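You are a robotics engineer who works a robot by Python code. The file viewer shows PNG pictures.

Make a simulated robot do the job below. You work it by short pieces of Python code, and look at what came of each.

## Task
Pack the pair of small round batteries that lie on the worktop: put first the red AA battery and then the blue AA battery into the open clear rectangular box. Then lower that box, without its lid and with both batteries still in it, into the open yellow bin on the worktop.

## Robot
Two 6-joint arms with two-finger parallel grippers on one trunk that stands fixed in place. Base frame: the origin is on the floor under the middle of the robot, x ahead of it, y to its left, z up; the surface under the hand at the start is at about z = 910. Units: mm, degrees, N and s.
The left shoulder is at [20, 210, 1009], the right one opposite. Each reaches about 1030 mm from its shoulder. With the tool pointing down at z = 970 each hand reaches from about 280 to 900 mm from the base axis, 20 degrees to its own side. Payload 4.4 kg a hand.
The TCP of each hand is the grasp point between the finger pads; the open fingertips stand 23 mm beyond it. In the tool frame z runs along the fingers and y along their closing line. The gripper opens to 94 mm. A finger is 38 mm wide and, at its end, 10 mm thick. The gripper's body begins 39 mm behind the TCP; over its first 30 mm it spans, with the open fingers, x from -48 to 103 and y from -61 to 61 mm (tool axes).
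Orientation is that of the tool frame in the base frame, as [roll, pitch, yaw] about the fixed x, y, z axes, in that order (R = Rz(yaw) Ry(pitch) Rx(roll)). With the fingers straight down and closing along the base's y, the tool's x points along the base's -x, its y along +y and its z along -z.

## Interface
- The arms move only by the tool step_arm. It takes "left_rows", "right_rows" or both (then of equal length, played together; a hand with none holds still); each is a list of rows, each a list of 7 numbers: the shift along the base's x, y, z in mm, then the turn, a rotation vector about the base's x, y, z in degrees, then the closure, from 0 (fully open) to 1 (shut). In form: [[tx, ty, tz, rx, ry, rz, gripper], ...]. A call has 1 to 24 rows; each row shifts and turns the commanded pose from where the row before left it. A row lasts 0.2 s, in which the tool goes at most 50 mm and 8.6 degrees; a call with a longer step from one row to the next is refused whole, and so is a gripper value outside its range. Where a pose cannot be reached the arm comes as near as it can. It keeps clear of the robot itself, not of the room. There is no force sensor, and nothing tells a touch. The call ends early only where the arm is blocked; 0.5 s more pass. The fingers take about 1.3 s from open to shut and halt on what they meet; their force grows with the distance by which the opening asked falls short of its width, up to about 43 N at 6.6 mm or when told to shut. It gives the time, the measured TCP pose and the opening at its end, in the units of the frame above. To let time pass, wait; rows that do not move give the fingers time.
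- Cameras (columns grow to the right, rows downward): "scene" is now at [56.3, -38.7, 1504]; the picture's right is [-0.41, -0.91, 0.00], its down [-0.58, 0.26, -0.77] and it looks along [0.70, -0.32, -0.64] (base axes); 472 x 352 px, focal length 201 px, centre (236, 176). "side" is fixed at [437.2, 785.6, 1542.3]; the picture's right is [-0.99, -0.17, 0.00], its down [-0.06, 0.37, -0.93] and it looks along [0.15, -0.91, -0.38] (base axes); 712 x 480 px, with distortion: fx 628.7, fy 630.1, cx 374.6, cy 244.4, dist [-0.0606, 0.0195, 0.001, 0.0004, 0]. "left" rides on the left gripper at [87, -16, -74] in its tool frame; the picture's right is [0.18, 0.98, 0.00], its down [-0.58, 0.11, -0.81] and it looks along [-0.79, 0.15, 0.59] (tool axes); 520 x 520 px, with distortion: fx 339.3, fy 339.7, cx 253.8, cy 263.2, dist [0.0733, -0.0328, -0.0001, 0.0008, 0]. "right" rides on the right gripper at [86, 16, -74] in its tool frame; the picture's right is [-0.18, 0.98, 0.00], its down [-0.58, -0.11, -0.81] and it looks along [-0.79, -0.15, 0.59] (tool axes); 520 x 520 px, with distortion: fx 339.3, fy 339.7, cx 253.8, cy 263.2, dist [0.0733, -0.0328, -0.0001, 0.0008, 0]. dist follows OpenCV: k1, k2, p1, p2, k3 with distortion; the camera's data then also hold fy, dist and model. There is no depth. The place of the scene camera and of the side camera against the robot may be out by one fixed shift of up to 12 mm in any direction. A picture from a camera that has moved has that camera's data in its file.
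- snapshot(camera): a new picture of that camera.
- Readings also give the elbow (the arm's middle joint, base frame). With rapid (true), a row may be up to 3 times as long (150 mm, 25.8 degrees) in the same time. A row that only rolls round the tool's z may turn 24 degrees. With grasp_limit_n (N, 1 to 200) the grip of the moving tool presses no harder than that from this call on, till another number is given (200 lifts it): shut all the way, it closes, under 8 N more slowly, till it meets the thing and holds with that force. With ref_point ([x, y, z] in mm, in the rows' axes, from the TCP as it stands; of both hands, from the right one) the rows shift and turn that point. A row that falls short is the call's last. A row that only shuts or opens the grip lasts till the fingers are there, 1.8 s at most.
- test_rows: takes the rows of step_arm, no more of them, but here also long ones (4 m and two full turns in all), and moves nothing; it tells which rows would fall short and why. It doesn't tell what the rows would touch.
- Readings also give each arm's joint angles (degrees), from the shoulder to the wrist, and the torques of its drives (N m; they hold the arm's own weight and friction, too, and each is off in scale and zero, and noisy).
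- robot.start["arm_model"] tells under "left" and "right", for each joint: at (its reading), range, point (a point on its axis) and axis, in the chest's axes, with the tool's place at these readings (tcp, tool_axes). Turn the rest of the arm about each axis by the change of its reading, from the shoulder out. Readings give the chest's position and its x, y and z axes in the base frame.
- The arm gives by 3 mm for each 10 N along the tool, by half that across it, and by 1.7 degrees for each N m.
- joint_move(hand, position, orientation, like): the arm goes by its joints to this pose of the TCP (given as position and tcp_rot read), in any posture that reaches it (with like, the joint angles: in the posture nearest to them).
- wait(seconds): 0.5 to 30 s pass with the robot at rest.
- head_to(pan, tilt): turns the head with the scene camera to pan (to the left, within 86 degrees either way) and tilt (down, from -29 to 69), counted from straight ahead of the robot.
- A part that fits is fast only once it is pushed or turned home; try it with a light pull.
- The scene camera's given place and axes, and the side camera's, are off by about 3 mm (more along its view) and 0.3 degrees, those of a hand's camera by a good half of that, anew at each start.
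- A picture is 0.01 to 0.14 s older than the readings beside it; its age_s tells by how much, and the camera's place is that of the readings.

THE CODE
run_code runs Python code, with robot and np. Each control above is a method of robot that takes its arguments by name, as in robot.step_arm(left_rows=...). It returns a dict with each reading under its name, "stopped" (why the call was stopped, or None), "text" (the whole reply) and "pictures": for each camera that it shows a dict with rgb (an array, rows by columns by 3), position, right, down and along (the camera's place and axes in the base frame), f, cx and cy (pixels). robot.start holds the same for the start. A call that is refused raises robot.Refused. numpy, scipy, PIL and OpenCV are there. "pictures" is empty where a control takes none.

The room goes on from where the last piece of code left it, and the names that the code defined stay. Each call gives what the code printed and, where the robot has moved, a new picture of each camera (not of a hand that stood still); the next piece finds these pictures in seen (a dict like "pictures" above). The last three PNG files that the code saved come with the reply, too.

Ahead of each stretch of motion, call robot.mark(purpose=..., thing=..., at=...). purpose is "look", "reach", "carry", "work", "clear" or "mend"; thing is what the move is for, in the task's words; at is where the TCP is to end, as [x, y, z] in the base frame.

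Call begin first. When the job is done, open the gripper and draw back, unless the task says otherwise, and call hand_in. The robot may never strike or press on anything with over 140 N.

Request:
begin()

```text
The code runs in /workdir/runs/start0.
time_s: 0.0
left_position: [562.6, -78.4, 1262.4]
left_tcp_rot: [-179.9, 0.1, 153.4]
left_gripper_width: 94.0
left_joint angles: [-43.3, 36.3, 0.0, 69.9, -14.4, 87.9, 19.1]
left_joint torques: [-13.48, -27.84, 0.68, -14.87, -1.01, -0.02, 0.19]
left_elbow: [247.5, 131.7, 1412.0]
right_position: [480.1, -546.8, 1260.3]
right_tcp_rot: [180.0, 0.0, 153.5]
right_gripper_width: 94.1
right_joint angles: [12.5, 9.2, 0.0, 81.0, -19.6, 85.6, 14.9]
right_joint torques: [-5.38, -21.7, -0.72, -10.79, -1.03, 0.07, -0.32]
right_elbow: [134.0, -391.3, 1430.7]
chest position: [-0.4, -0.2, 1008.9]
chest axes: [[1.0, 0.0, 0.0], [0.0, 1.0, 0.0], [0.0, 0.0, 1.0]]
head pan, tilt: [-24.1, 39.6]
at 0 s; pictures: scene, right, left, side
```

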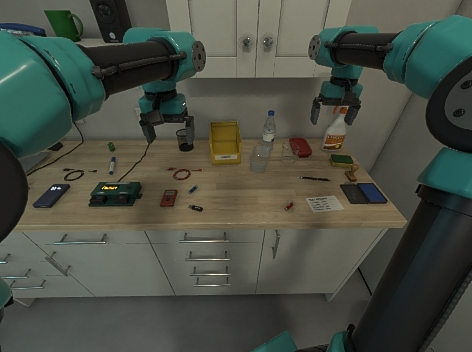

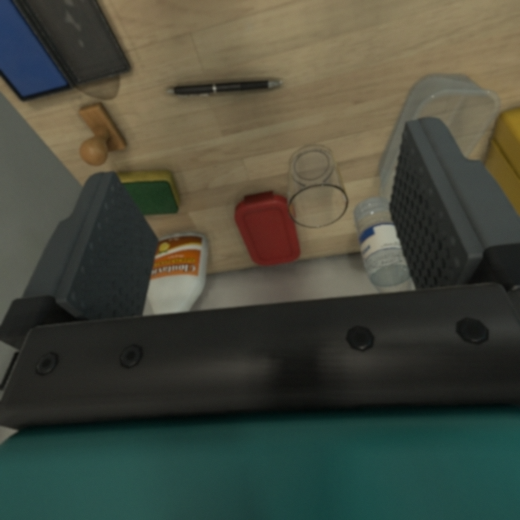

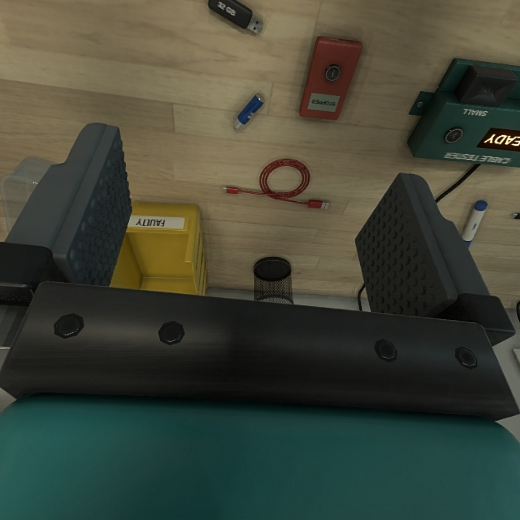

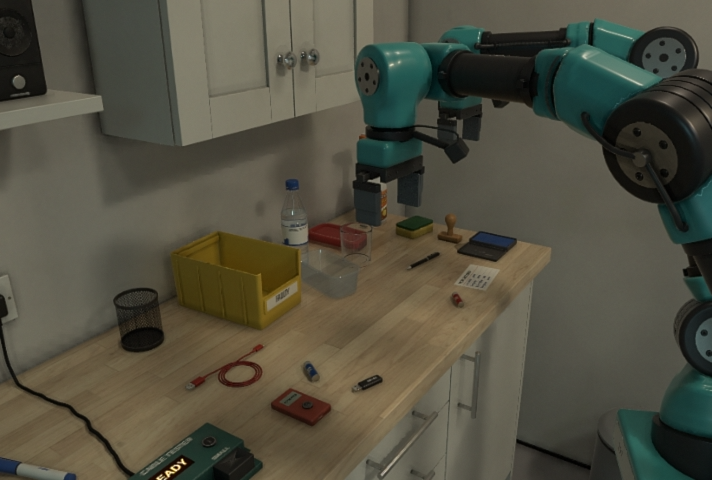

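```python
import cv2, PIL.Image as I
st=robot.start
print(st.keys())
for k,v in st['pictures'].items():
    print(k,{a:(b if a!='rgb' else b.shape) for a,b in v.items()})
print(st['arm_model'])
P0=st['pictures']
def crop(p,box,s,name):
    im=I.fromarray(p['rgb']).crop(box); im=im.resize((im.width*s,im.height*s),I.BICUBIC); im.save(name)
crop(P0['scene'],(140,100,400,240),5,'a.png')
crop(P0['side'],(150,160,540,420),3,'b.png')
crop(P0['right'],(240,30,520,310),4,'c.png')
```

```text
dict_keys(['stopped', 'text', 'time_s', 'left_position', 'left_tcp_rot', 'left_gripper_width', 'left_joint angles', 'left_joint torques', 'left_elbow', 'right_position', 'right_tcp_rot', 'right_gripper_width', 'right_joint angles', 'right_joint torques', 'right_elbow', 'chest position', 'chest axes', 'head pan, tilt', 'pictures', 'arm_model'])
scene {'position': array([  56.3,  -38.7, 1504. ]), 'right': array([-0.4089, -0.9126,  0.    ]), 'down': array([-0.5815,  0.2606, -0.7707]), 'along': array([ 0.7033, -0.3151, -0.6372]), 'f': 201.2, 'cx': 236.0, 'cy': 176.0, 'age_s': 0.024, 'rgb': (352, 472, 3)}
right {'position': array([ 409.9, -495.3, 1335.1]), 'right': array([0.6047, 0.7965, 0.    ]), 'down': array([ 0.4705, -0.3572,  0.8068]), 'along': array([ 0.6427, -0.4879, -0.5907]), 'f': 339.3, 'cx': 253.8, 'cy': 263.2, 'fy': 339.7, 'dist': array([ 0.0733, -0.0328, -0.0001,  0.0008,  0.    ]), 'model': 'radial', 'age_s': 0.02, 'rgb': (520, 520, 3)}
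left {'position': array([ 479. ,  -54.4, 1337. ]), 'right': array([ 2.758e-01,  9.613e-01, -6.000e-04]), 'down': array([ 0.5682, -0.1626,  0.8066]), 'along': array([ 0.7753, -0.2228, -0.591 ]), 'f': 339.3, 'cx': 253.8, 'cy': 263.2, 'fy': 339.7, 'dist': array([ 0.0733, -0.0328, -0.0001,  0.0008,  0.    ]), 'model': 'radial', 'age_s': 0.026, 'rgb': (520, 520, 3)}
side {'position': array([ 437.2,  785.6, 1542.3]), 'right': array([-0.986 , -0.1668,  0.    ]), 'down': array([-0.0629,  0.372 , -0.9261]), 'along': array([ 0.1545, -0.9131, -0.3772]), 'f': 628.7, 'cx': 374.6, 'cy': 244.4, 'fy': 630.1, 'dist': array([-0.0606,  0.0195,  0.001 ,  0.0004,  0.    ]), 'model': 'radial', 'age_s': 0.09, 'rgb': (480, 712, 3)}
{'left': {'at': [-43.32, 36.31, 0.0, 69.89, -14.44, 87.87, 19.05], 'range': [[-129.0, 129.0], [-84.0, 118.0], [0.0, 0.0], [2.0, 147.0], [-164.0, 164.0], [-115.0, 115.0], [-172.0, 172.0]], 'point': [[20.0, 148.4, -167.7], [20.0, 209.6, 0.0], [80.4, 194.8, 125.7], [245.5, 130.8, 404.1], [336.7, 52.2, 439.4], [563.1, -78.4, 430.3], [563.2, -78.5, 360.3]], 'axis': [[0.0, 0.3429, 0.9394], [0.686, 0.6835, -0.2495], [0.0, 0.0, 0.0], [0.686, 0.6835, -0.2495], [-0.6987, 0.7145, 0.0362], [0.715, 0.6992, -0.0003], [-0.0005, 0.0009, 1.0]], 'slides': [False, False, False, False, False, False, False], 'tcp': [563.2, -78.5, 253.3], 'tool_axes': [[-0.8942, 0.4476, -0.0008], [0.4476, 0.8942, -0.0006], [0.0005, -0.0009, -1.0]]}, 'right': {'at': [12.47, 9.2, 0.0, 81.0, -19.63, 85.56, 14.91], 'range': [[-129.0, 129.0], [-84.0, 118.0], [0.0, 0.0], [2.0, 147.0], [-164.0, 164.0], [-115.0, 115.0], [-172.0, 172.0]], 'point': [[20.0, -148.4, -167.7], [20.0, -209.6, 0.0], [41.9, -261.7, 128.4], [132.5, -389.0, 418.9], [248.4, -427.0, 448.3], [480.0, -547.0, 428.8], [480.0, -547.0, 358.8]], 'axis':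 [[0.0, 0.3429, -0.9394], [0.2159, 0.9172, 0.3348], [0.0, 0.0, 0.0], [0.2159, 0.9172, 0.3348], [0.9764, -0.2016, -0.0773], [0.2022, 0.9793, -0.0001], [0.0, -0.0001, -1.0]], 'slides': [False, False, False, False, False, False, False], 'tcp': [480.1, -547.0, 251.8], 'tool_axes': [[-0.8944, 0.4474, -0.0001], [0.4474, 0.8943, -0.0001], [0.0, -0.0001, -1.0]]}}
at 0 s; pictures: a.png, b.png, c.png
```

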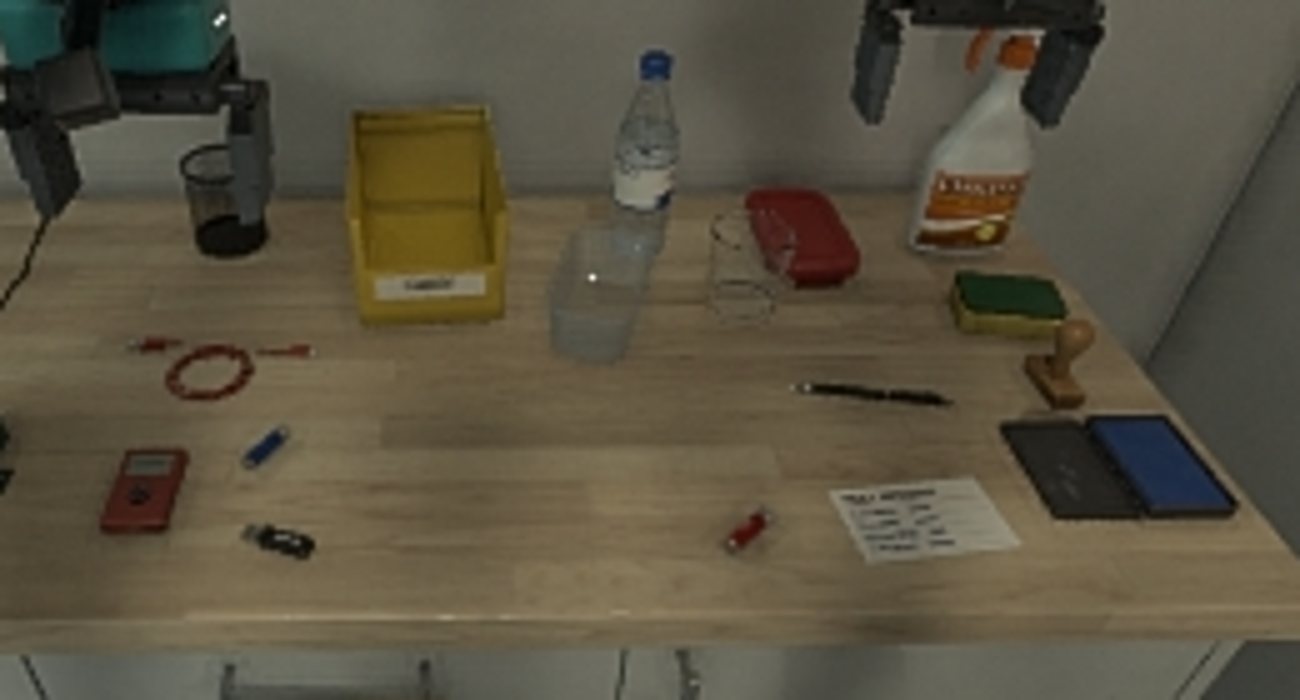

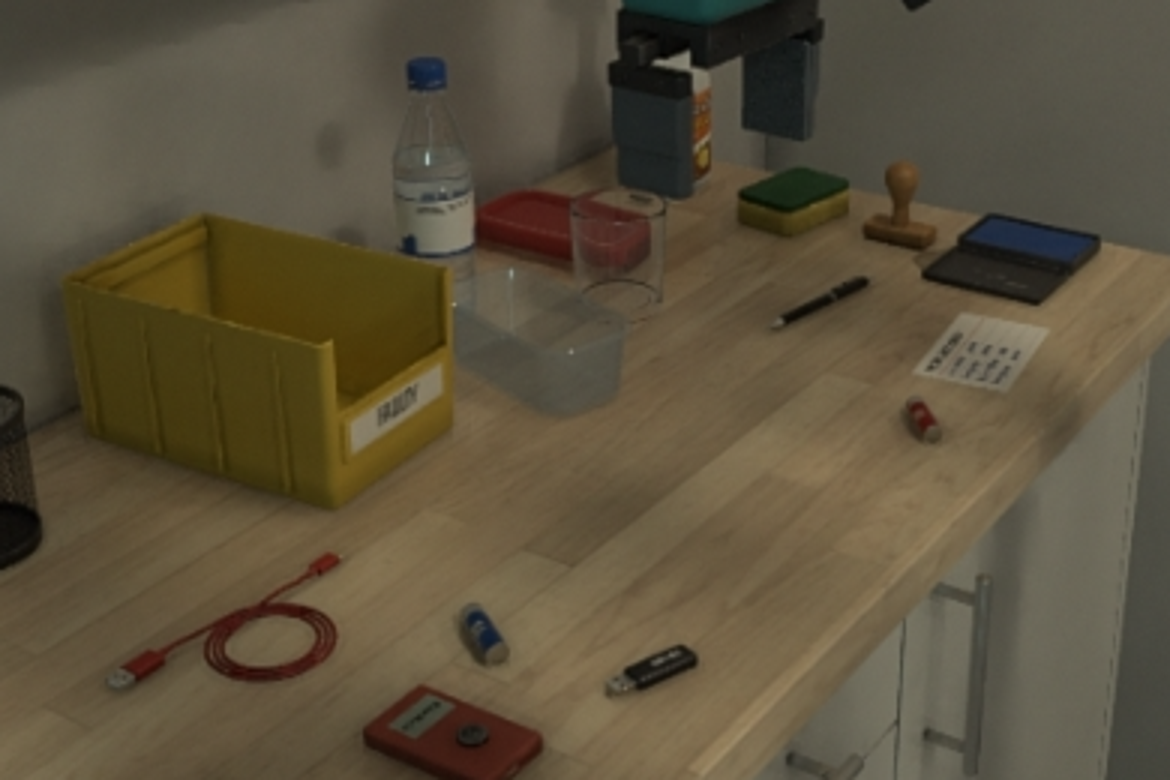

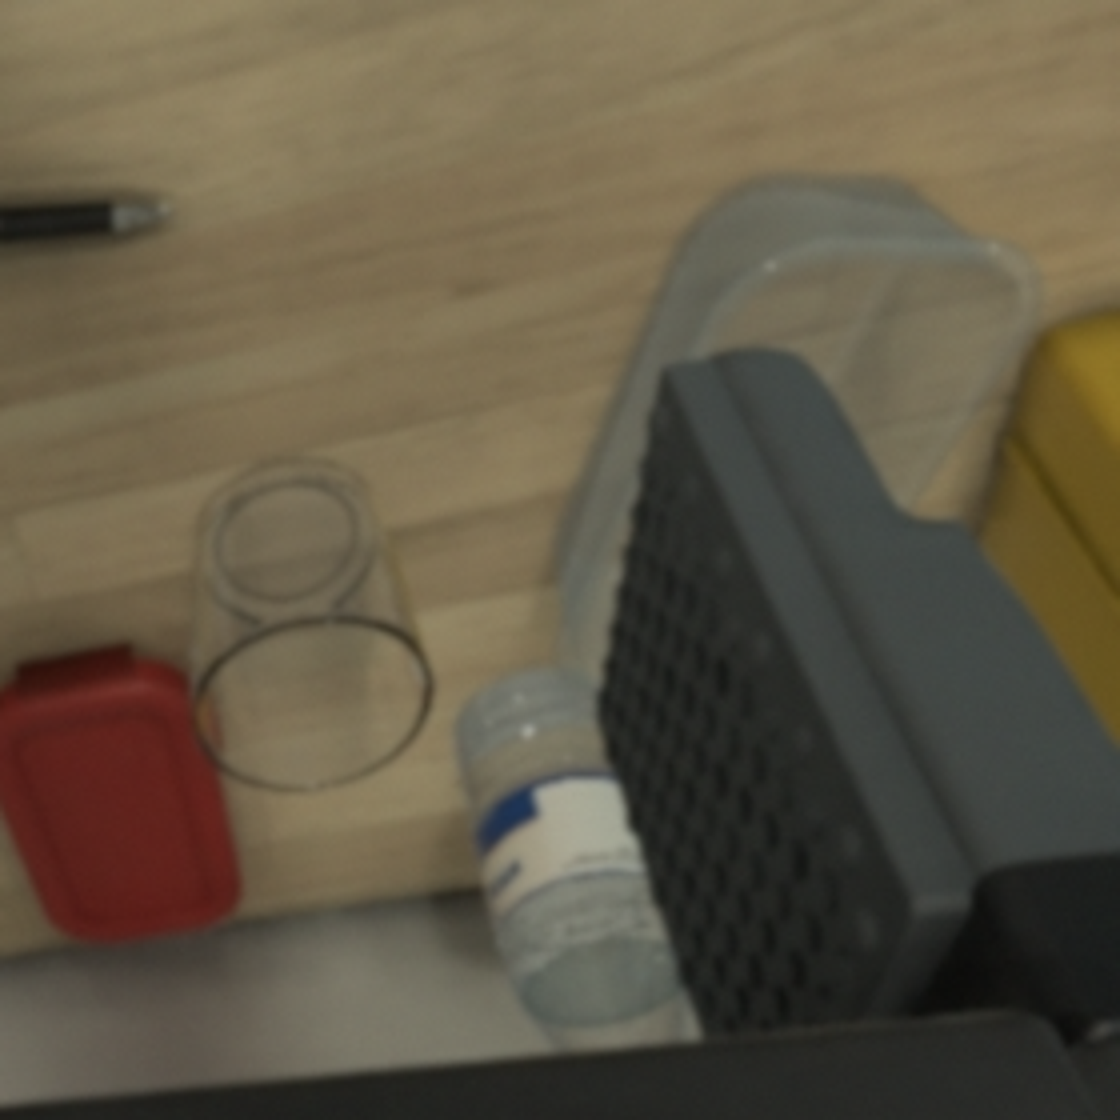

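```python
from scipy.spatial.transform import Rotation as Rot
def KK(p): return np.array([[p['f'],0,p['cx']],[0,p.get('fy',p['f']),p['cy']],[0,0,1.]]), np.array(p.get('dist',np.zeros(5)),float)
def RR(p): return np.array([p['right'],p['down'],p['along']])
def ray(p,u,v):
    K,d=KK(p); x=cv2.undistortPoints(np.array([[[u,v]]],float),K,d)[0,0]
    r=RR(p).T@np.array([x[0],x[1],1]); return np.array(p['position']),r/np.linalg.norm(r)
def onz(p,u,v,z=910):
    o,r=ray(p,u,v); return o+r*(z-o[2])/r[2]
def proj(p,X):
    X=np.atleast_2d(np.array(X,float)); K,d=KK(p); c=(X-p['position'])@RR(p).T
    return cv2.projectPoints(c,np.zeros(3),np.zeros(3),K,d)[0][:,0]
def tri(*obs):
    A=np.zeros((3,3));b=np.zeros(3);rs=[]
    for p,u,v in obs:
        o,r=ray(p,u,v);M=np.eye(3)-np.outer(r,r);A+=M;b+=M@o;rs.append((o,M))
    X=np.linalg.solve(A,b);return X.round(1),[round(float(np.linalg.norm(M@(X-o))),1) for o,M in rs]
def gcrop(p,box,s,name,step=10,pts=None,gain=1):
    x0,y0,x1,y1=box
    im=np.clip(p['rgb'][y0:y1,x0:x1].astype(float)*gain,0,255).astype(np.uint8)
    im=cv2.resize(im,None,fx=s,fy=s,interpolation=cv2.INTER_CUBIC)
    if step:
      for x in range((x0//step+1)*step,x1,step):
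        X=int((x-x0+.5)*s); cv2.line(im,(X,0),(X,8),(255,255,0),1); cv2.putText(im,str(x),(X-12,20),0,.35,(255,255,0),1)
      for y in range((y0//step+1)*step,y1,step):
        Y=int((y-y0+.5)*s); cv2.line(im,(0,Y),(8,Y),(255,255,0),1); cv2.putText(im,str(y),(10,Y+4),0,.35,(255,255,0),1)
    if pts is not None:
        for u,v in pts: cv2.circle(im,(int((u-x0+.5)*s),int((v-y0+.5)*s)),2,(255,0,255),-1)
    I.fromarray(im).save(name)
sc,sd,L0,R0=P0['scene'],P0['side'],P0['left'],P0['right']
def A(x,y): return (sc,140+x/5-.5,100+y/5-.5)
def B(x,y): return (sd,150+x/3-.5,160+y/3-.5)
def C(x,y): return (R0,240+x/4-.5,30+y/4-.5)
print('red',tri(A(748,530),B(923,419)),onz(*A(748,530),917),onz(*B(923,419),917))
print('red ends',onz(*A(729,548),917),onz(*A(768,512),917),onz(*B(913,402),917),onz(*B(933,436),917))
print('blue',tri(A(266,447),B(484,633),(L0,249,111)),onz(*A(266,447),917),onz(*B(484,633),917),onz(L0,249,111,917))
print('usb',tri(A(280,540),B(652,670),(L0,235,15)))
print('pen tip',tri(A(793,386),B(773,326),C(172,210)))
print('bottle cap',tri(A(656,58),B(427,64)))
print('bin corners top',tri(A(352,112),B(66,280)),tri(A(490,108),B(204,215)),tri(A(507,207),B(452,268)),tri(A(351,215),B(330,345)))
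print('bin bottom',tri(A(362,322),B(334,507)),tri(A(504,318),B(452,430)))
gcrop(sd,(270,215,390,315),10,'a.png',gain=1.5)
gcrop(sc,(200,110,310,185),11,'b.png',gain=1.5)
gcrop(L0,(0,60,300,310),4,'c.png',20,gain=1.5)
```

```text
red (array([ 461.6, -448.9,  913.5]), [3.3, 3.3]) [ 455.45114407 -443.8104232   917.        ] [ 463.68553849 -447.41876991  917.        ]
red ends [ 446.18602321 -419.67265501  917.        ] [ 464.73926394 -469.57529245  917.        ] [ 472.27274193 -473.74787033  917.        ] [ 455.40114007 -422.02267216  917.        ]
blue (array([ 707.1, -127.3,  915.3]), [3.1, 1.3, 2.9]) [ 700.92345897 -125.89507752  917.        ] [ 706.18050634 -126.82211568  917.        ] [ 709.52360333 -127.29100023  917.        ]
usb (array([ 604.7, -111.8,  911.3]), [4.2, 2.4, 4.7])
pen tip (array([ 591.4, -592.1,  914.5]), [4.3, 2.2, 3.4])
bottle cap (array([ 867.4, -589. , 1121.2]), [1.4, 1.4])
bin corners top (array([1057.6, -331.4, 1032.5]), [0.2, 0.2]) (array([1016.7, -478.2, 1027.5]), [0.7, 0.7]) (array([ 796.7, -395.3, 1034.5]), [1.0, 1.0]) (array([ 838.9, -257.8, 1035.4]), [1.8, 1.8])
bin bottom (array([ 845.3, -260.7,  912.4]), [0.5, 0.5]) (array([ 802.9, -397.1,  904.4]), [0.0, 0.0])
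at 0 s; pictures: a.png, b.png, c.png
```

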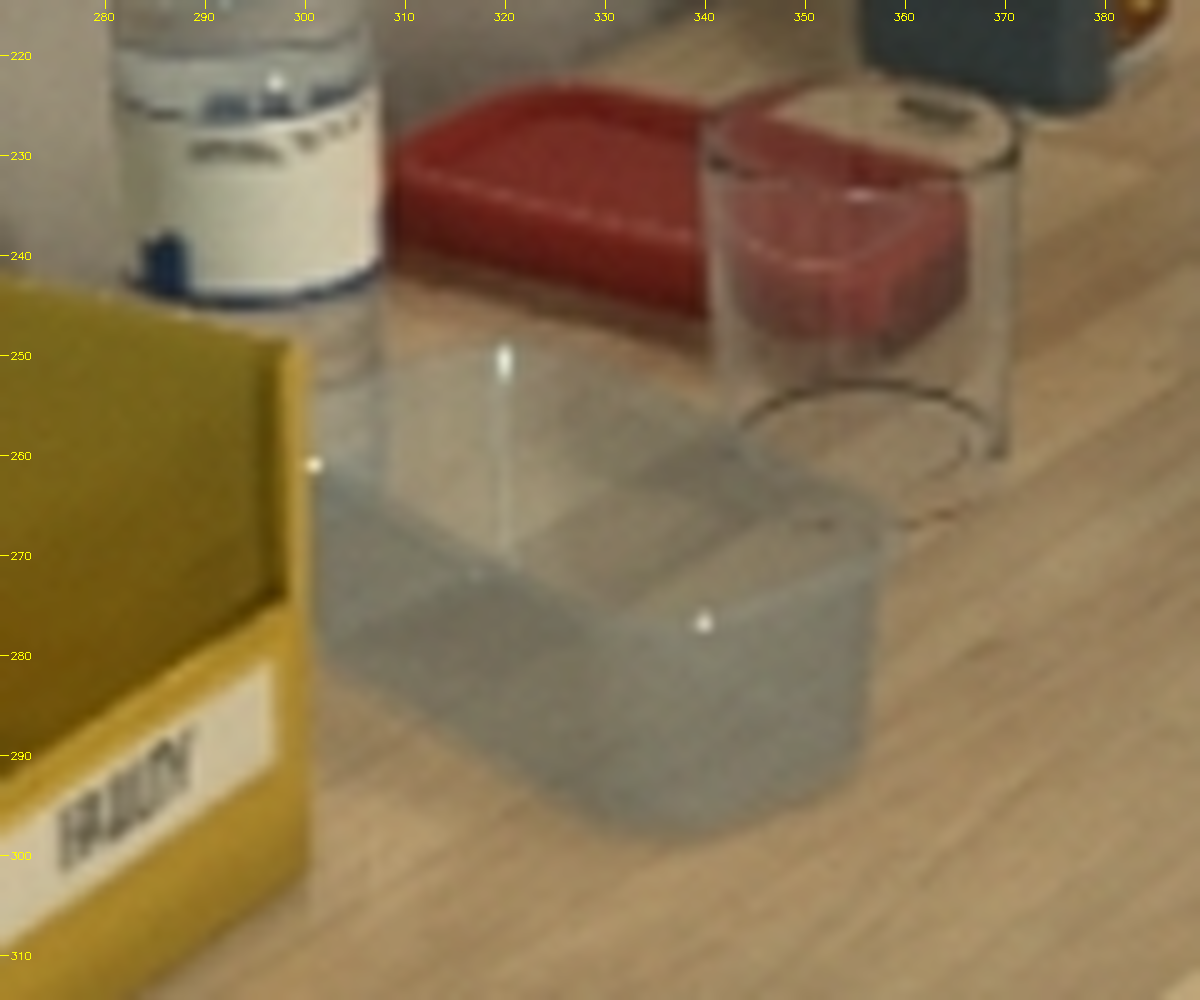

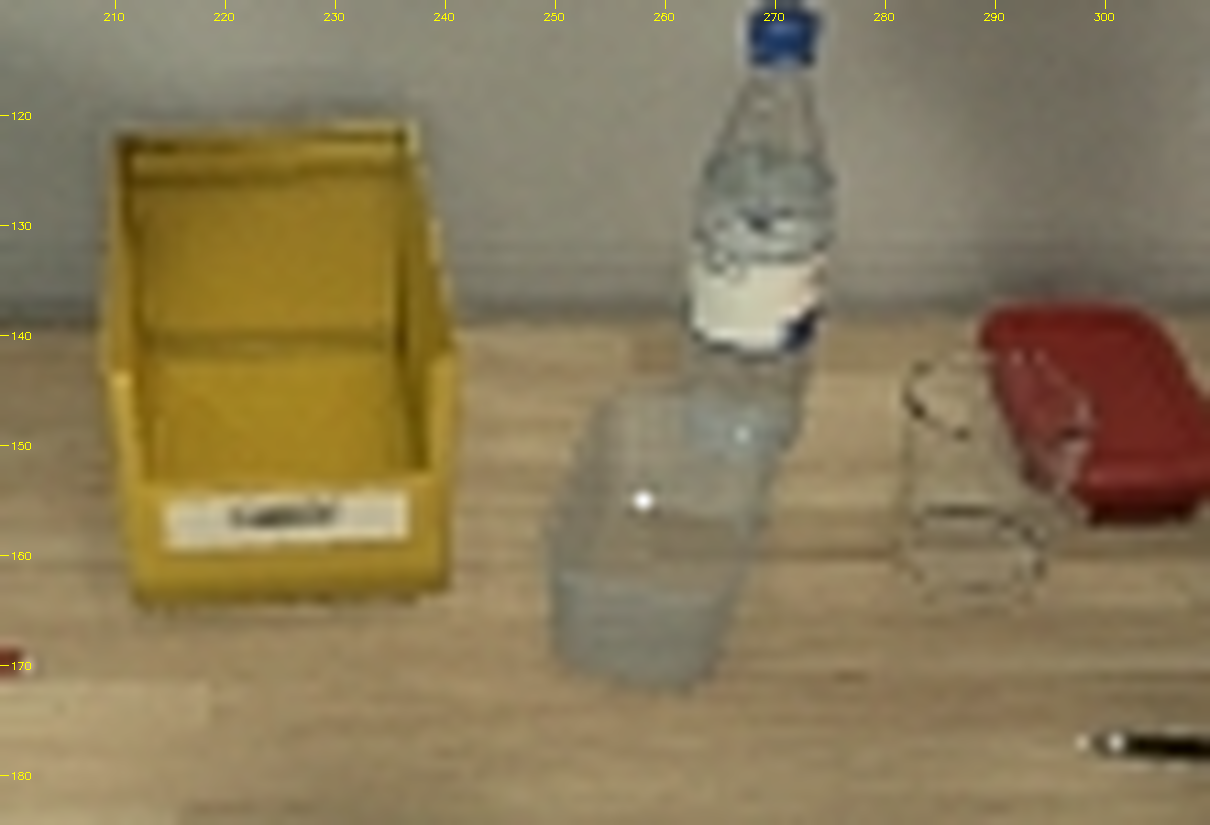

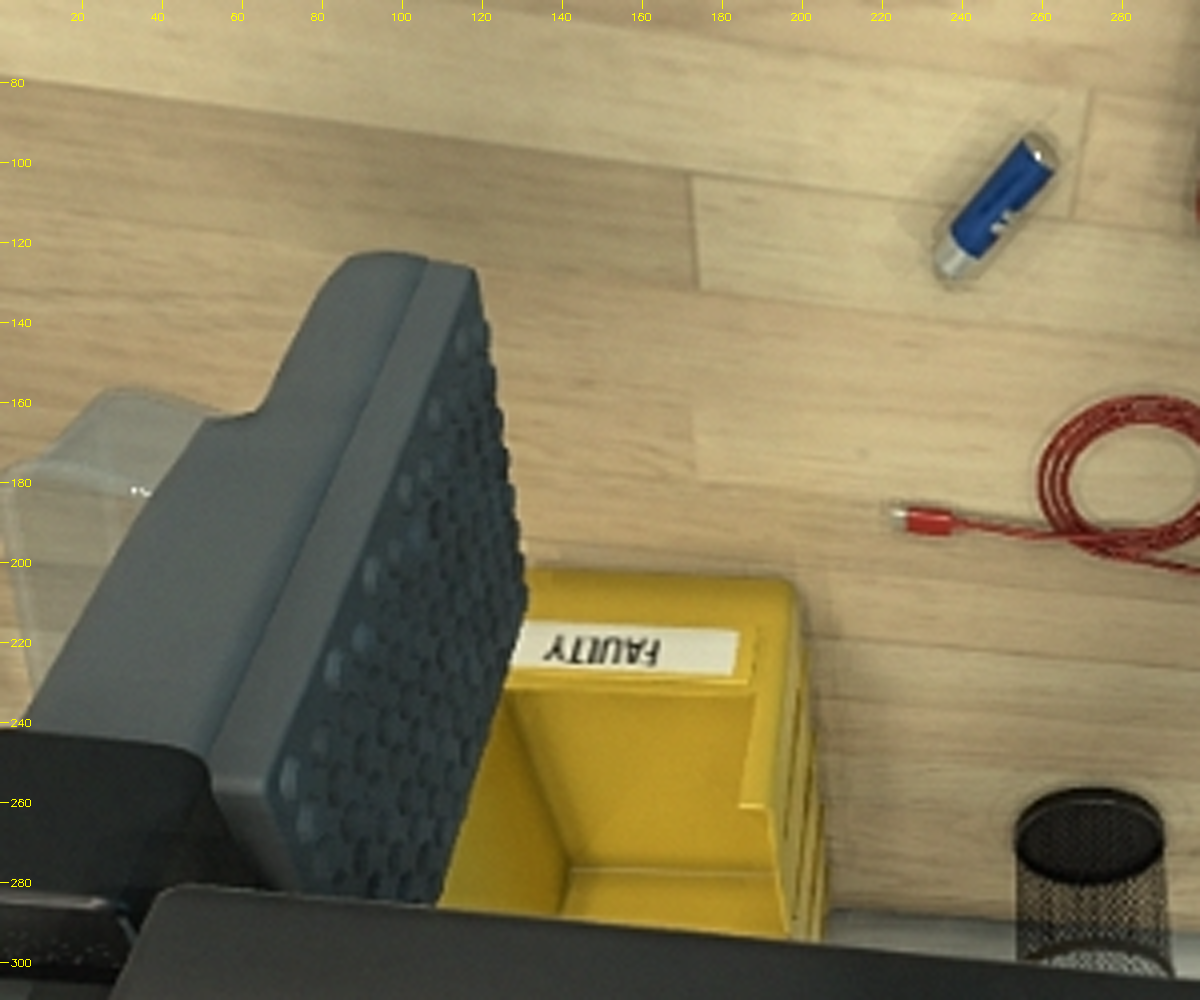

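```python
gcrop(sd,(160,210,320,345),8,'a.png',gain=1.5)
gcrop(sd,(380,200,560,320),7,'b.png',gain=1.5)
gcrop(sd,(170,330,400,440),6,'c.png',gain=1.5)
```

```text
at 0 s; pictures: a.png, b.png, c.png
```

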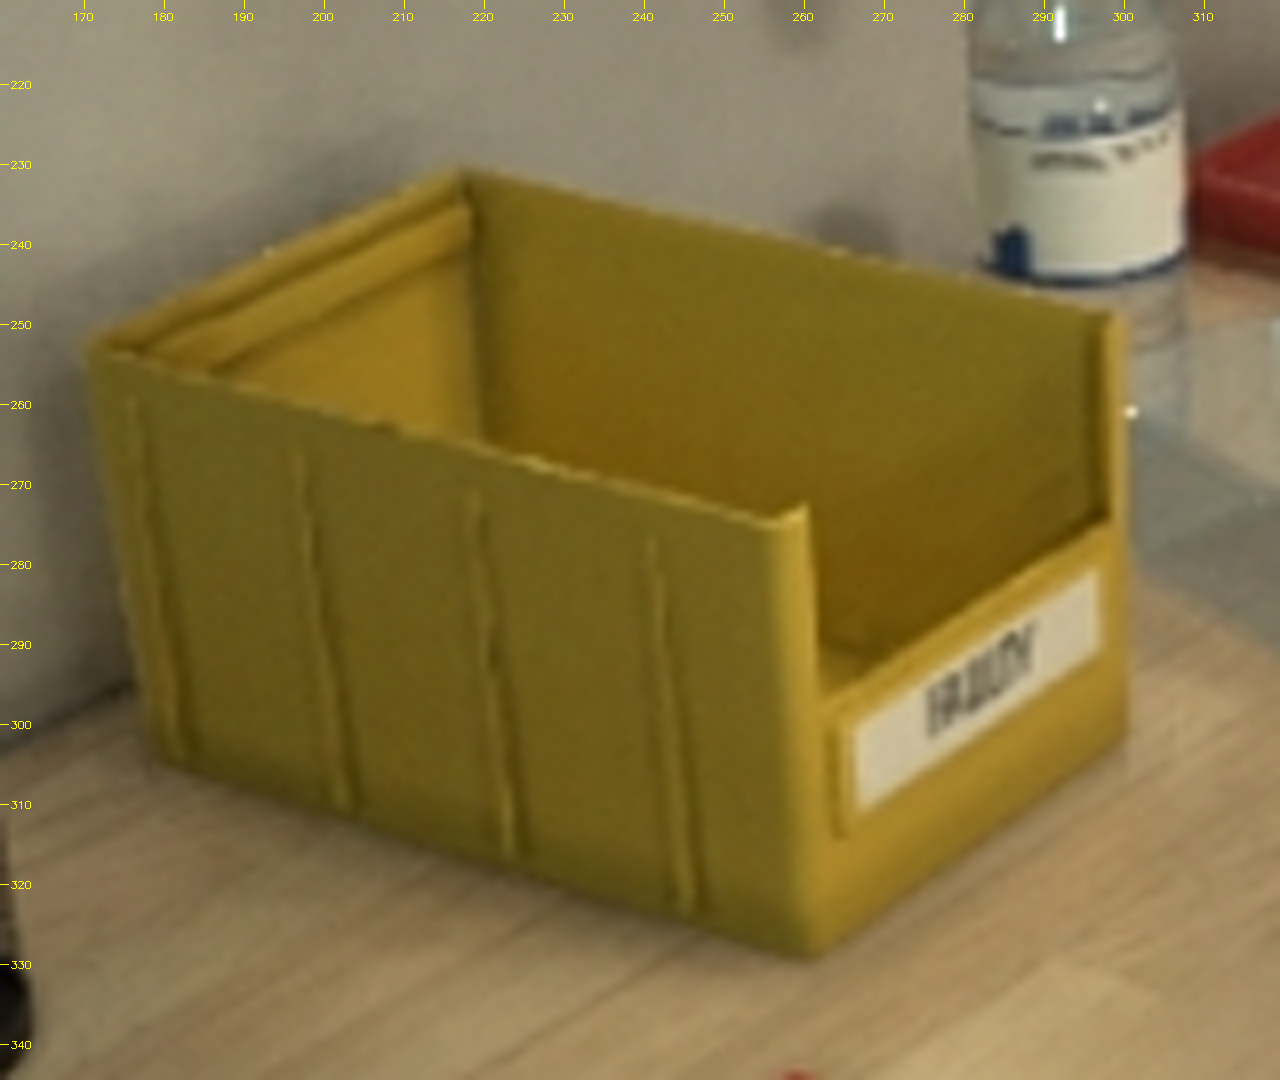

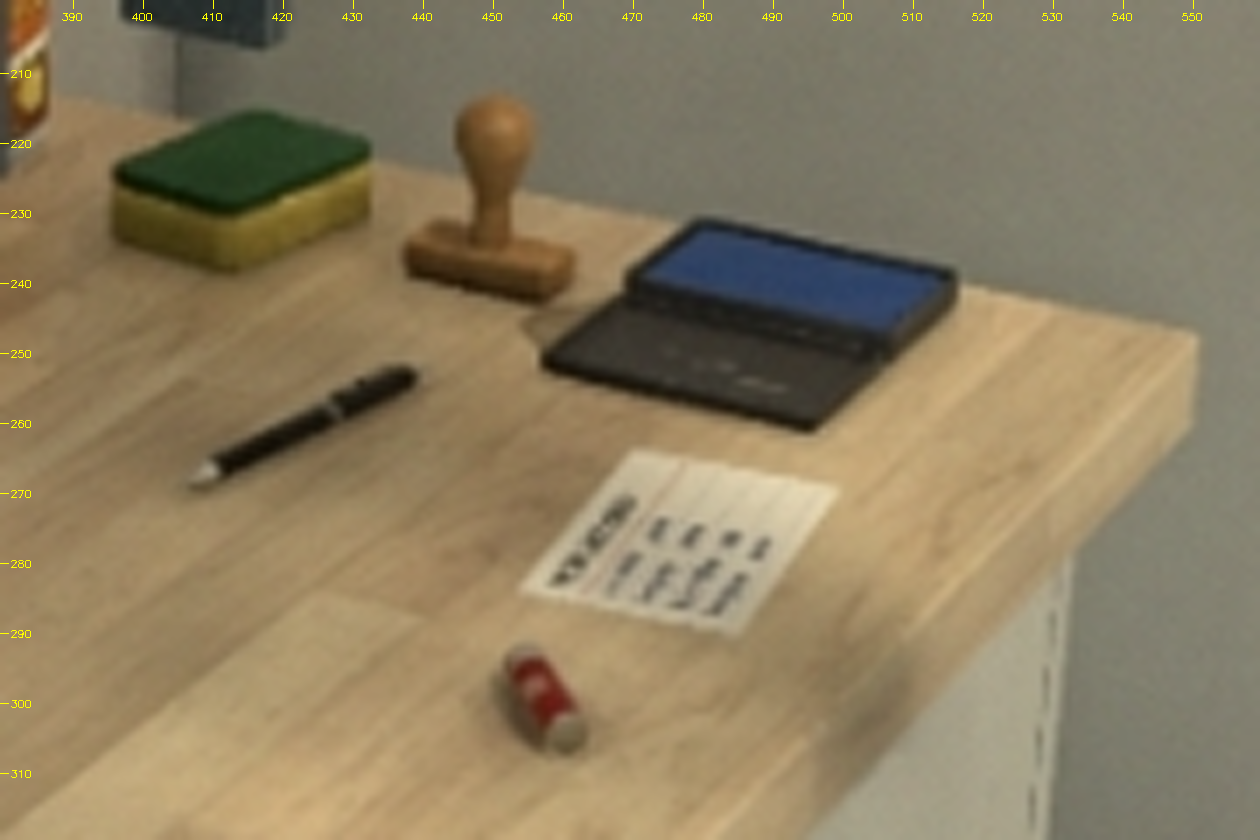

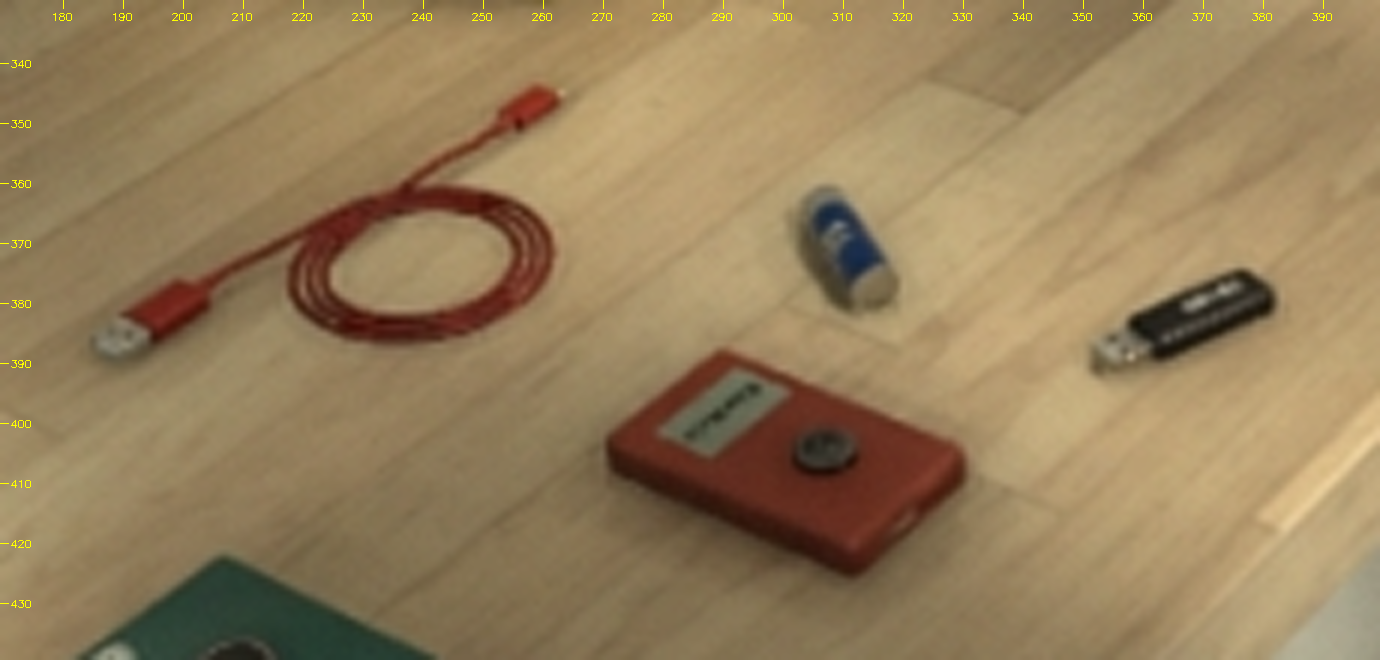

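```python
gcrop(L0,(195,0,395,225),5,'a.png',gain=1.3)
gcrop(R0,(0,20,300,230),4,'b.png',20,gain=1.5)
gcrop(sc,(140,20,400,230),5,'c.png',gain=1.5)
```

```text
at 0 s; pictures: a.png, b.png, c.png
```

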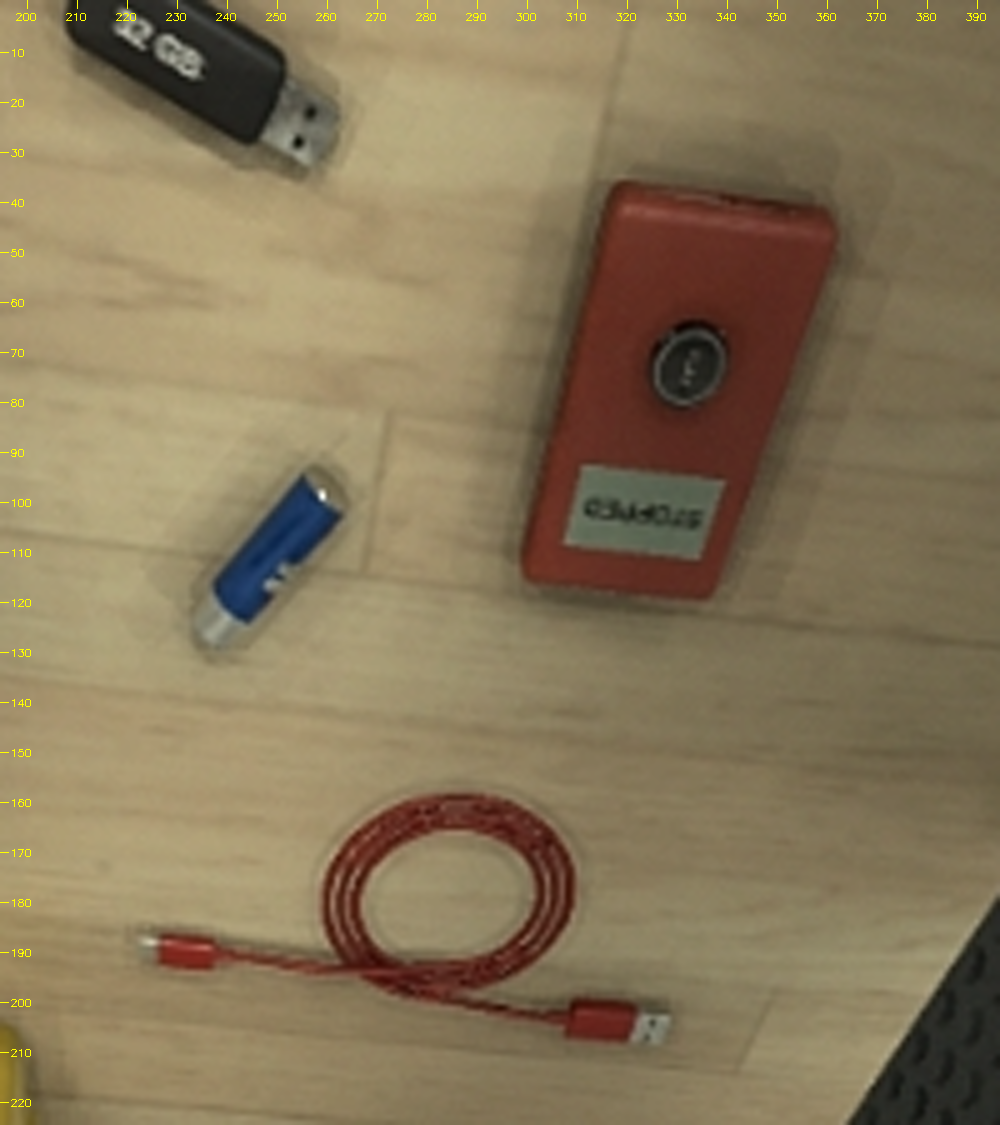

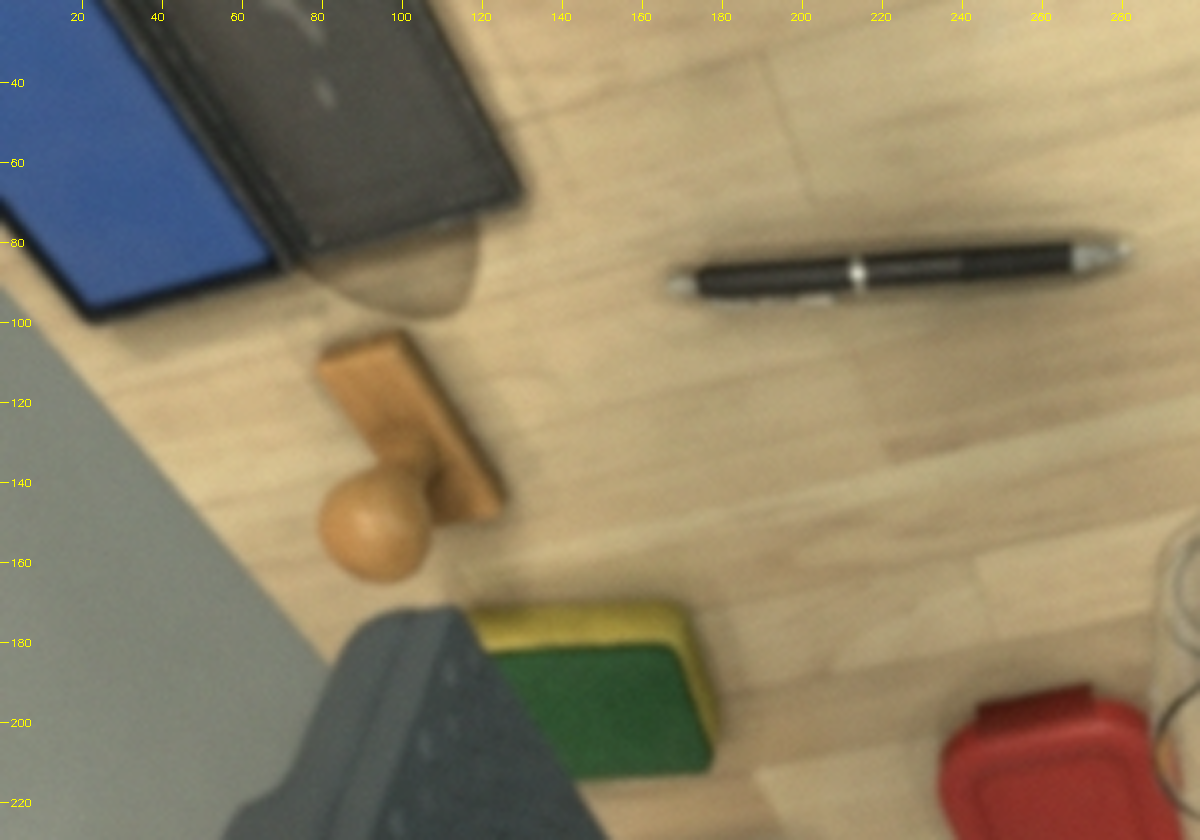

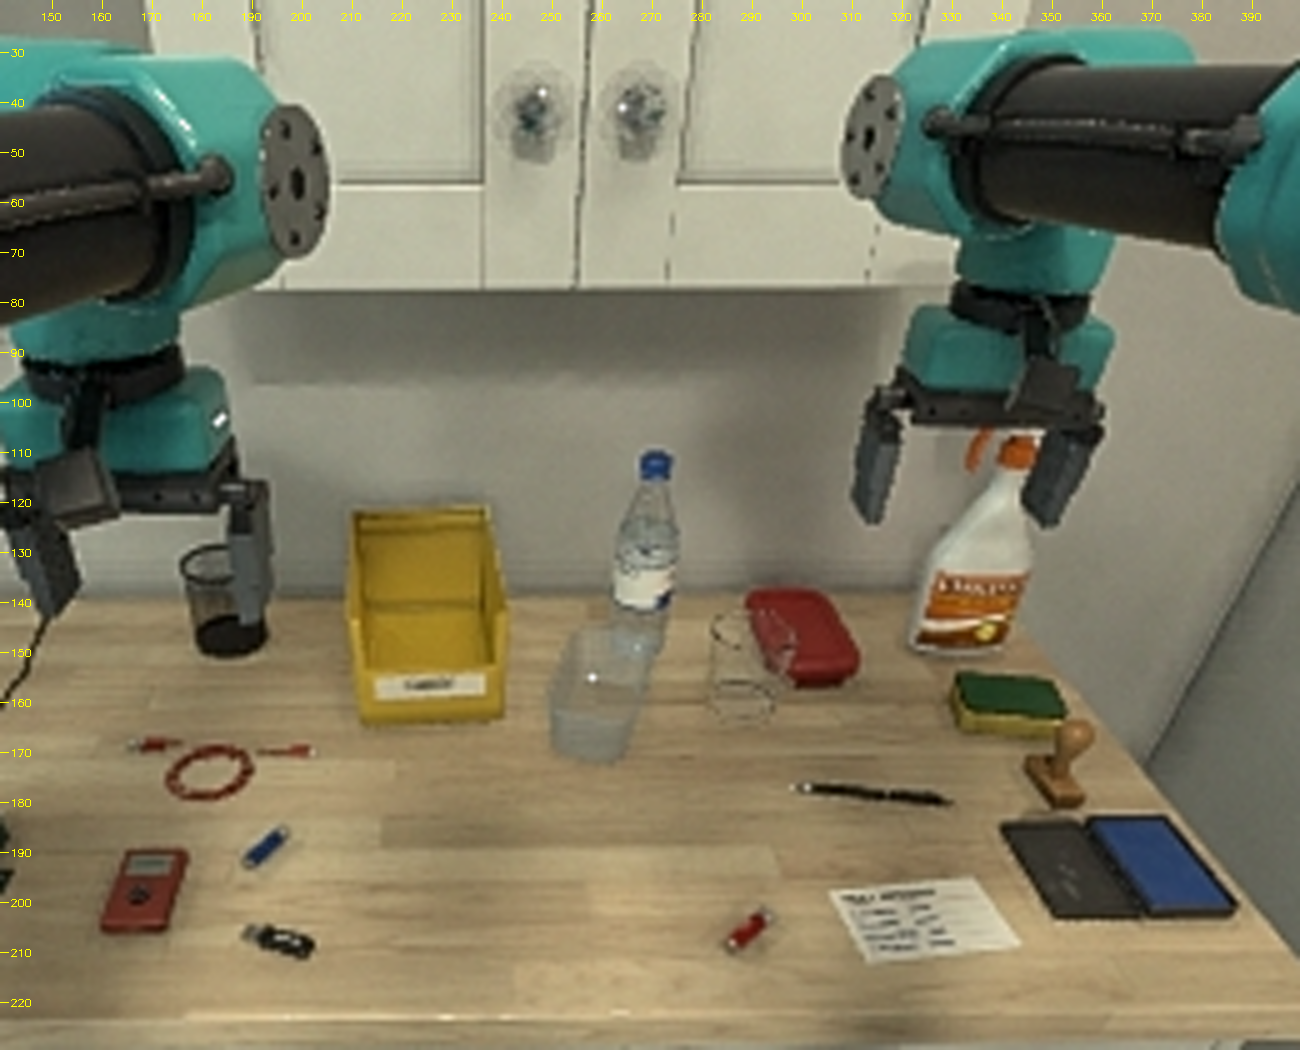

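```python
from scipy.optimize import least_squares
def px(x0,y0,s): return lambda x,y:(x0+x/s-.5,y0+y/s-.5)
Sa=px(160,210,8);Sb=px(380,200,7);Sc=px(170,330,6);La=px(195,0,5);Rb=px(0,20,4);Cc=px(140,20,5);Lc=px(0,60,4);Cb=px(200,110,11)
obs={
'button':{'sd':Sc(826,447),'L':La(689,367),'sc':Cc(140,894)},
'disp1':{'sd':Sc(737,367),'L':La(565,543)},
'disp2':{'sd':Sc(792,392),'L':La(582,465)},
'disp3':{'sd':Sc(710,458),'L':La(725,480)},
'disp4':{'sd':Sc(657,430),'L':La(700,561)},
'blue':{'sd':Sc(848,247),'L':La(270,558),'sc':Cc(266,847)},
'plug1':{'sd':Sc(529,108),'L':La(186,952),'sc':Cc(299,751)},
'plug2':{'sd':Sc(166,311),'L':La(601,1020),'sc':Cc(154,745)},
'ring':{'sd':Sc(421,265),'L':La(449,893),'sc':Cc(209,773)},
'seam1':{'sd':Sc(1025,114),'L':Lc(692,173)},
'seam2':{'sd':Sc(897,343),'L':La(389,412)},
'usb':{'sd':Sc(1213,296),'L':La(158,48)},
'lab1':{'sd':Sa(853,717),'L':Lc(738,676),'sc':Cb(165,496)},
'lab2':{'sd':Sa(861,815),'L':Lc(738,631),'sc':Cb(168,549)},
'lab3':{'sd':Sa(1097,567),'sc':Cb(408,489)},
'bintopL':{'sd':Sa(805,504),'L':Lc(740,806),'sc':Cb(131,374)},
'penring':{'sd':Sb(335,412),'R':Rb(857,272),'sc':Cc(887,795)},
'pentip':{'sd':Sb(213,469),'R':Rb(1072,258),'sc':Cc(812,790)},
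'knob':{'sd':Sb(496,134),'R':Rb(374,526),'sc':Cc(1075,739)},
'pad1':{'sd':Sb(541,357),'R':Rb(519,203),'sc':Cc(1001,824)},
'pad2':{'sd':Sb(700,219),'R':Rb(89,322),'sc':Cc(1168,816)},
'red':{'sd':Sb(545,699),'sc':Cc(748,930)},
'pap1':{'sd':Sb(519,593),'sc':Cc(829,891)},
'pap2':{'sd':Sb(634,449),'sc':Cc(973,878)},
'pap3':{'sd':Sb(842,488),'sc':Cc(1022,945)},
'pap4':{'sd':Sb(738,635),'sc':Cc(869,963)},
'cap':{'sd':B(427,73)[1:],'sc':Cc(656,465)},
'knobA':{'sd':(290.5,60),'sc':Cc(533,108)},
'knobB':{'sd':(314,56.5),'sc':Cc(641,106)},
}
del obs['knobA'],obs['knobB']
cams={'sd':sd,'sc':sc,'L':L0,'R':R0}
names=list(obs); cn=list(cams)
def adj(p,dt,dr):
    q=dict(p); Rm=Rot.from_rotvec(np.radians(dr)).as_matrix()
    q['position']=p['position']+dt
    for k in('right','down','along'): q[k]=Rm@p[k]
    return q
X0=np.array([tri(*[(cams[c],*uv) for c,uv in obs[n].items()])[0] for n in names])
def unpack(x):
    sh=x[:3]; cs={}
    for i,c in enumerate(cn):
        cs[c]=adj(cams[c],x[3+6*i:6+6*i]+(sh if c in('sd','sc') else 0),x[6+6*i:9+6*i])
    return cs,x[28:].reshape(-1,3),x[27]
flat={'seam1':0,'seam2':0,'pap1':0.3,'pap2':0.3,'pap3':0.3,'pap4':0.3,'red':7.1,'blue':7.1}
def res(x):
    cs,X,zt=unpack(x); r=list(x[:3]/6)
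    for i,c in enumerate(cn):
        k=1 if c in('sd','sc') else .55
        r+=list(x[3+6*i:6+6*i]/(2*k))+list(x[6+6*i:9+6*i]/(.2*k))
    for n,P in zip(names,X):
        for c,uv in obs[n].items(): r+=list((proj(cs[c],P)[0]-uv)/.5)
        if n in flat: r.append((P[2]-zt-flat[n])/.7)
    r.append((zt-910)/4)
    return np.array(r)
s=least_squares(res,np.r_[np.zeros(27),910,X0.ravel()],loss='soft_l1')
cs,X,zt=unpack(s.x); print(s.x[:3].round(1),s.x[3:27].reshape(4,6).round(2),zt)
for n,P in zip(names,X): print(n,P.round(1),{c:(proj(cs[c],P)[0]-uv).round(1).tolist() for c,uv in obs[n].items()})
SD,SC,LL,RC=cs['sd'],cs['sc'],cs['L'],cs['R']
bx=s.x.copy()
print('knobs',tri((SD,290.5,60),(SC,*Cc(533,108))),tri((SD,314,56.5),(SC,*Cc(641,106))))
print('door bottom',tri((SD,295,118),(SC,*Cc(577,288))))
```

```text
[8.7 0.1 0.5] [[ 0.47  0.58  0.07  0.02 -0.   -0.35]
 [ 0.09 -0.56 -0.01 -0.21  0.07 -0.03]
 [-0.45 -0.33  0.23 -0.04  0.01  0.02]
 [ 0.26  0.32 -0.17  0.02 -0.01  0.04]] 909.0901839633646
button [688.2 -21.7 925.2] {'sd': [-0.1, -0.0], 'L': [-0.1, -0.1], 'sc': [-0.1, -0.1]}
disp1 [722.5 -55.  923.6] {'sd': [0.0, 0.0], 'L': [0.0, 0.0]}
disp2 [705.  -48.2 922.3] {'sd': [-0.1, -0.0], 'L': [-0.0, -0.1]}
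disp3 [718.6 -15.3 922.5] {'sd': [0.0, 0.0], 'L': [0.0, 0.0]}
disp4 [736.1 -23.  924.3] {'sd': [-0.3, -0.2], 'L': [-0.0, -0.2]}
blue [ 709.8 -128.7  916.1] {'sd': [0.2, 0.0], 'L': [0.0, 0.1], 'sc': [-0.1, 0.0]}
plug1 [ 831.6 -193.9  912.3] {'sd': [-0.1, -0.1], 'L': [0.1, -0.1], 'sc': [0.2, 0.1]}
plug2 [898.6 -68.1 912.9] {'sd': [-0.0, -0.0], 'L': [0.0, -0.1], 'sc': [0.0, -0.1]}
ring [ 834.8 -107.1  909.7] {'sd': [0.3, 0.2], 'L': [0.1, 0.5], 'sc': [0.1, 0.3]}
seam1 [ 676.6 -220.9  909.1] {'sd': [0.0, 0.0], 'L': [-0.0, 0.0]}
seam2 [686.2 -91.6 909.4] {'sd': [0.1, 0.6], 'L': [-0.1, 0.1]}
usb [ 599.9 -119.7  917.4] {'sd': [-0.4, -0.1], 'L': [-0.0, -0.1]}
lab1 [ 836.3 -273.4  973.7] {'sd': [0.2, 0.3], 'L': [-0.1, 0.3], 'sc': [-0.4, 0.2]}
lab2 [ 838.2 -277.6  945.1] {'sd': [-0.1, -0.2], 'L': [0.1, -0.2], 'sc': [0.4, -0.0]}
lab3 [ 803.4 -375.7  969.9] {'sd': [-0.0, -0.1], 'sc': [-0.0, 0.2]}
bintopL [ 842.4 -267.2 1034.3] {'sd': [0.1, 0.1], 'L': [0.0, 0.0], 'sc': [0.0, -0.2]}
penring [ 549.6 -661.6  916. ] {'sd': [-0.5, -0.1], 'R': [-0.1, -0.1], 'sc': [0.1, -0.1]}
pentip [ 586.4 -607.7  914.3] {'sd': [-0.0, 0.1], 'R': [0.0, -0.0], 'sc': [0.2, -0.5]}
knob [ 500.2 -813.3  969.3] {'sd': [0.3, 0.3], 'R': [0.1, 0.1], 'sc': [0.1, -0.5]}
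pad1 [ 477.4 -727.8  914.5] {'sd': [0.1, -0.0], 'R': [0.1, 0.0], 'sc': [0.3, 0.1]}
pad2 [ 420.4 -856.2  924. ] {'sd': [0.2, 0.0], 'R': [-0.0, 0.1], 'sc': [-0.3, 0.1]}
red [ 464.9 -448.   916.1] {'sd': [0.0, -0.1], 'sc': [-0.1, 0.0]}
pap1 [ 476.9 -537.9  909.3] {'sd': [-0.0, -0.3], 'sc': [-0.1, 0.3]}
pap2 [ 441.7 -660.   909.4] {'sd': [0.0, 0.1], 'sc': [0.0, -0.2]}
pap3 [ 369.4 -638.6  909.4] {'sd': [-0.0, -0.0], 'sc': [0.0, 0.1]}
pap4 [ 404.8 -517.4  909.3] {'sd': [0.1, -0.1], 'sc': [-0.2, -0.1]}
cap [ 867.9 -587.2 1116.6] {'sd': [-0.0, -0.1], 'sc': [-0.0, 0.2]}
knobs (array([ 804.1, -408.9, 1420. ]), [1.8, 1.8]) (array([ 775.4, -477.3, 1420.8]), [2.3, 2.3])
door bottom (array([ 814.8, -457.6, 1299.4]), [1.7, 1.7])
at 0 s; pictures: none, as the robot has not moved
```

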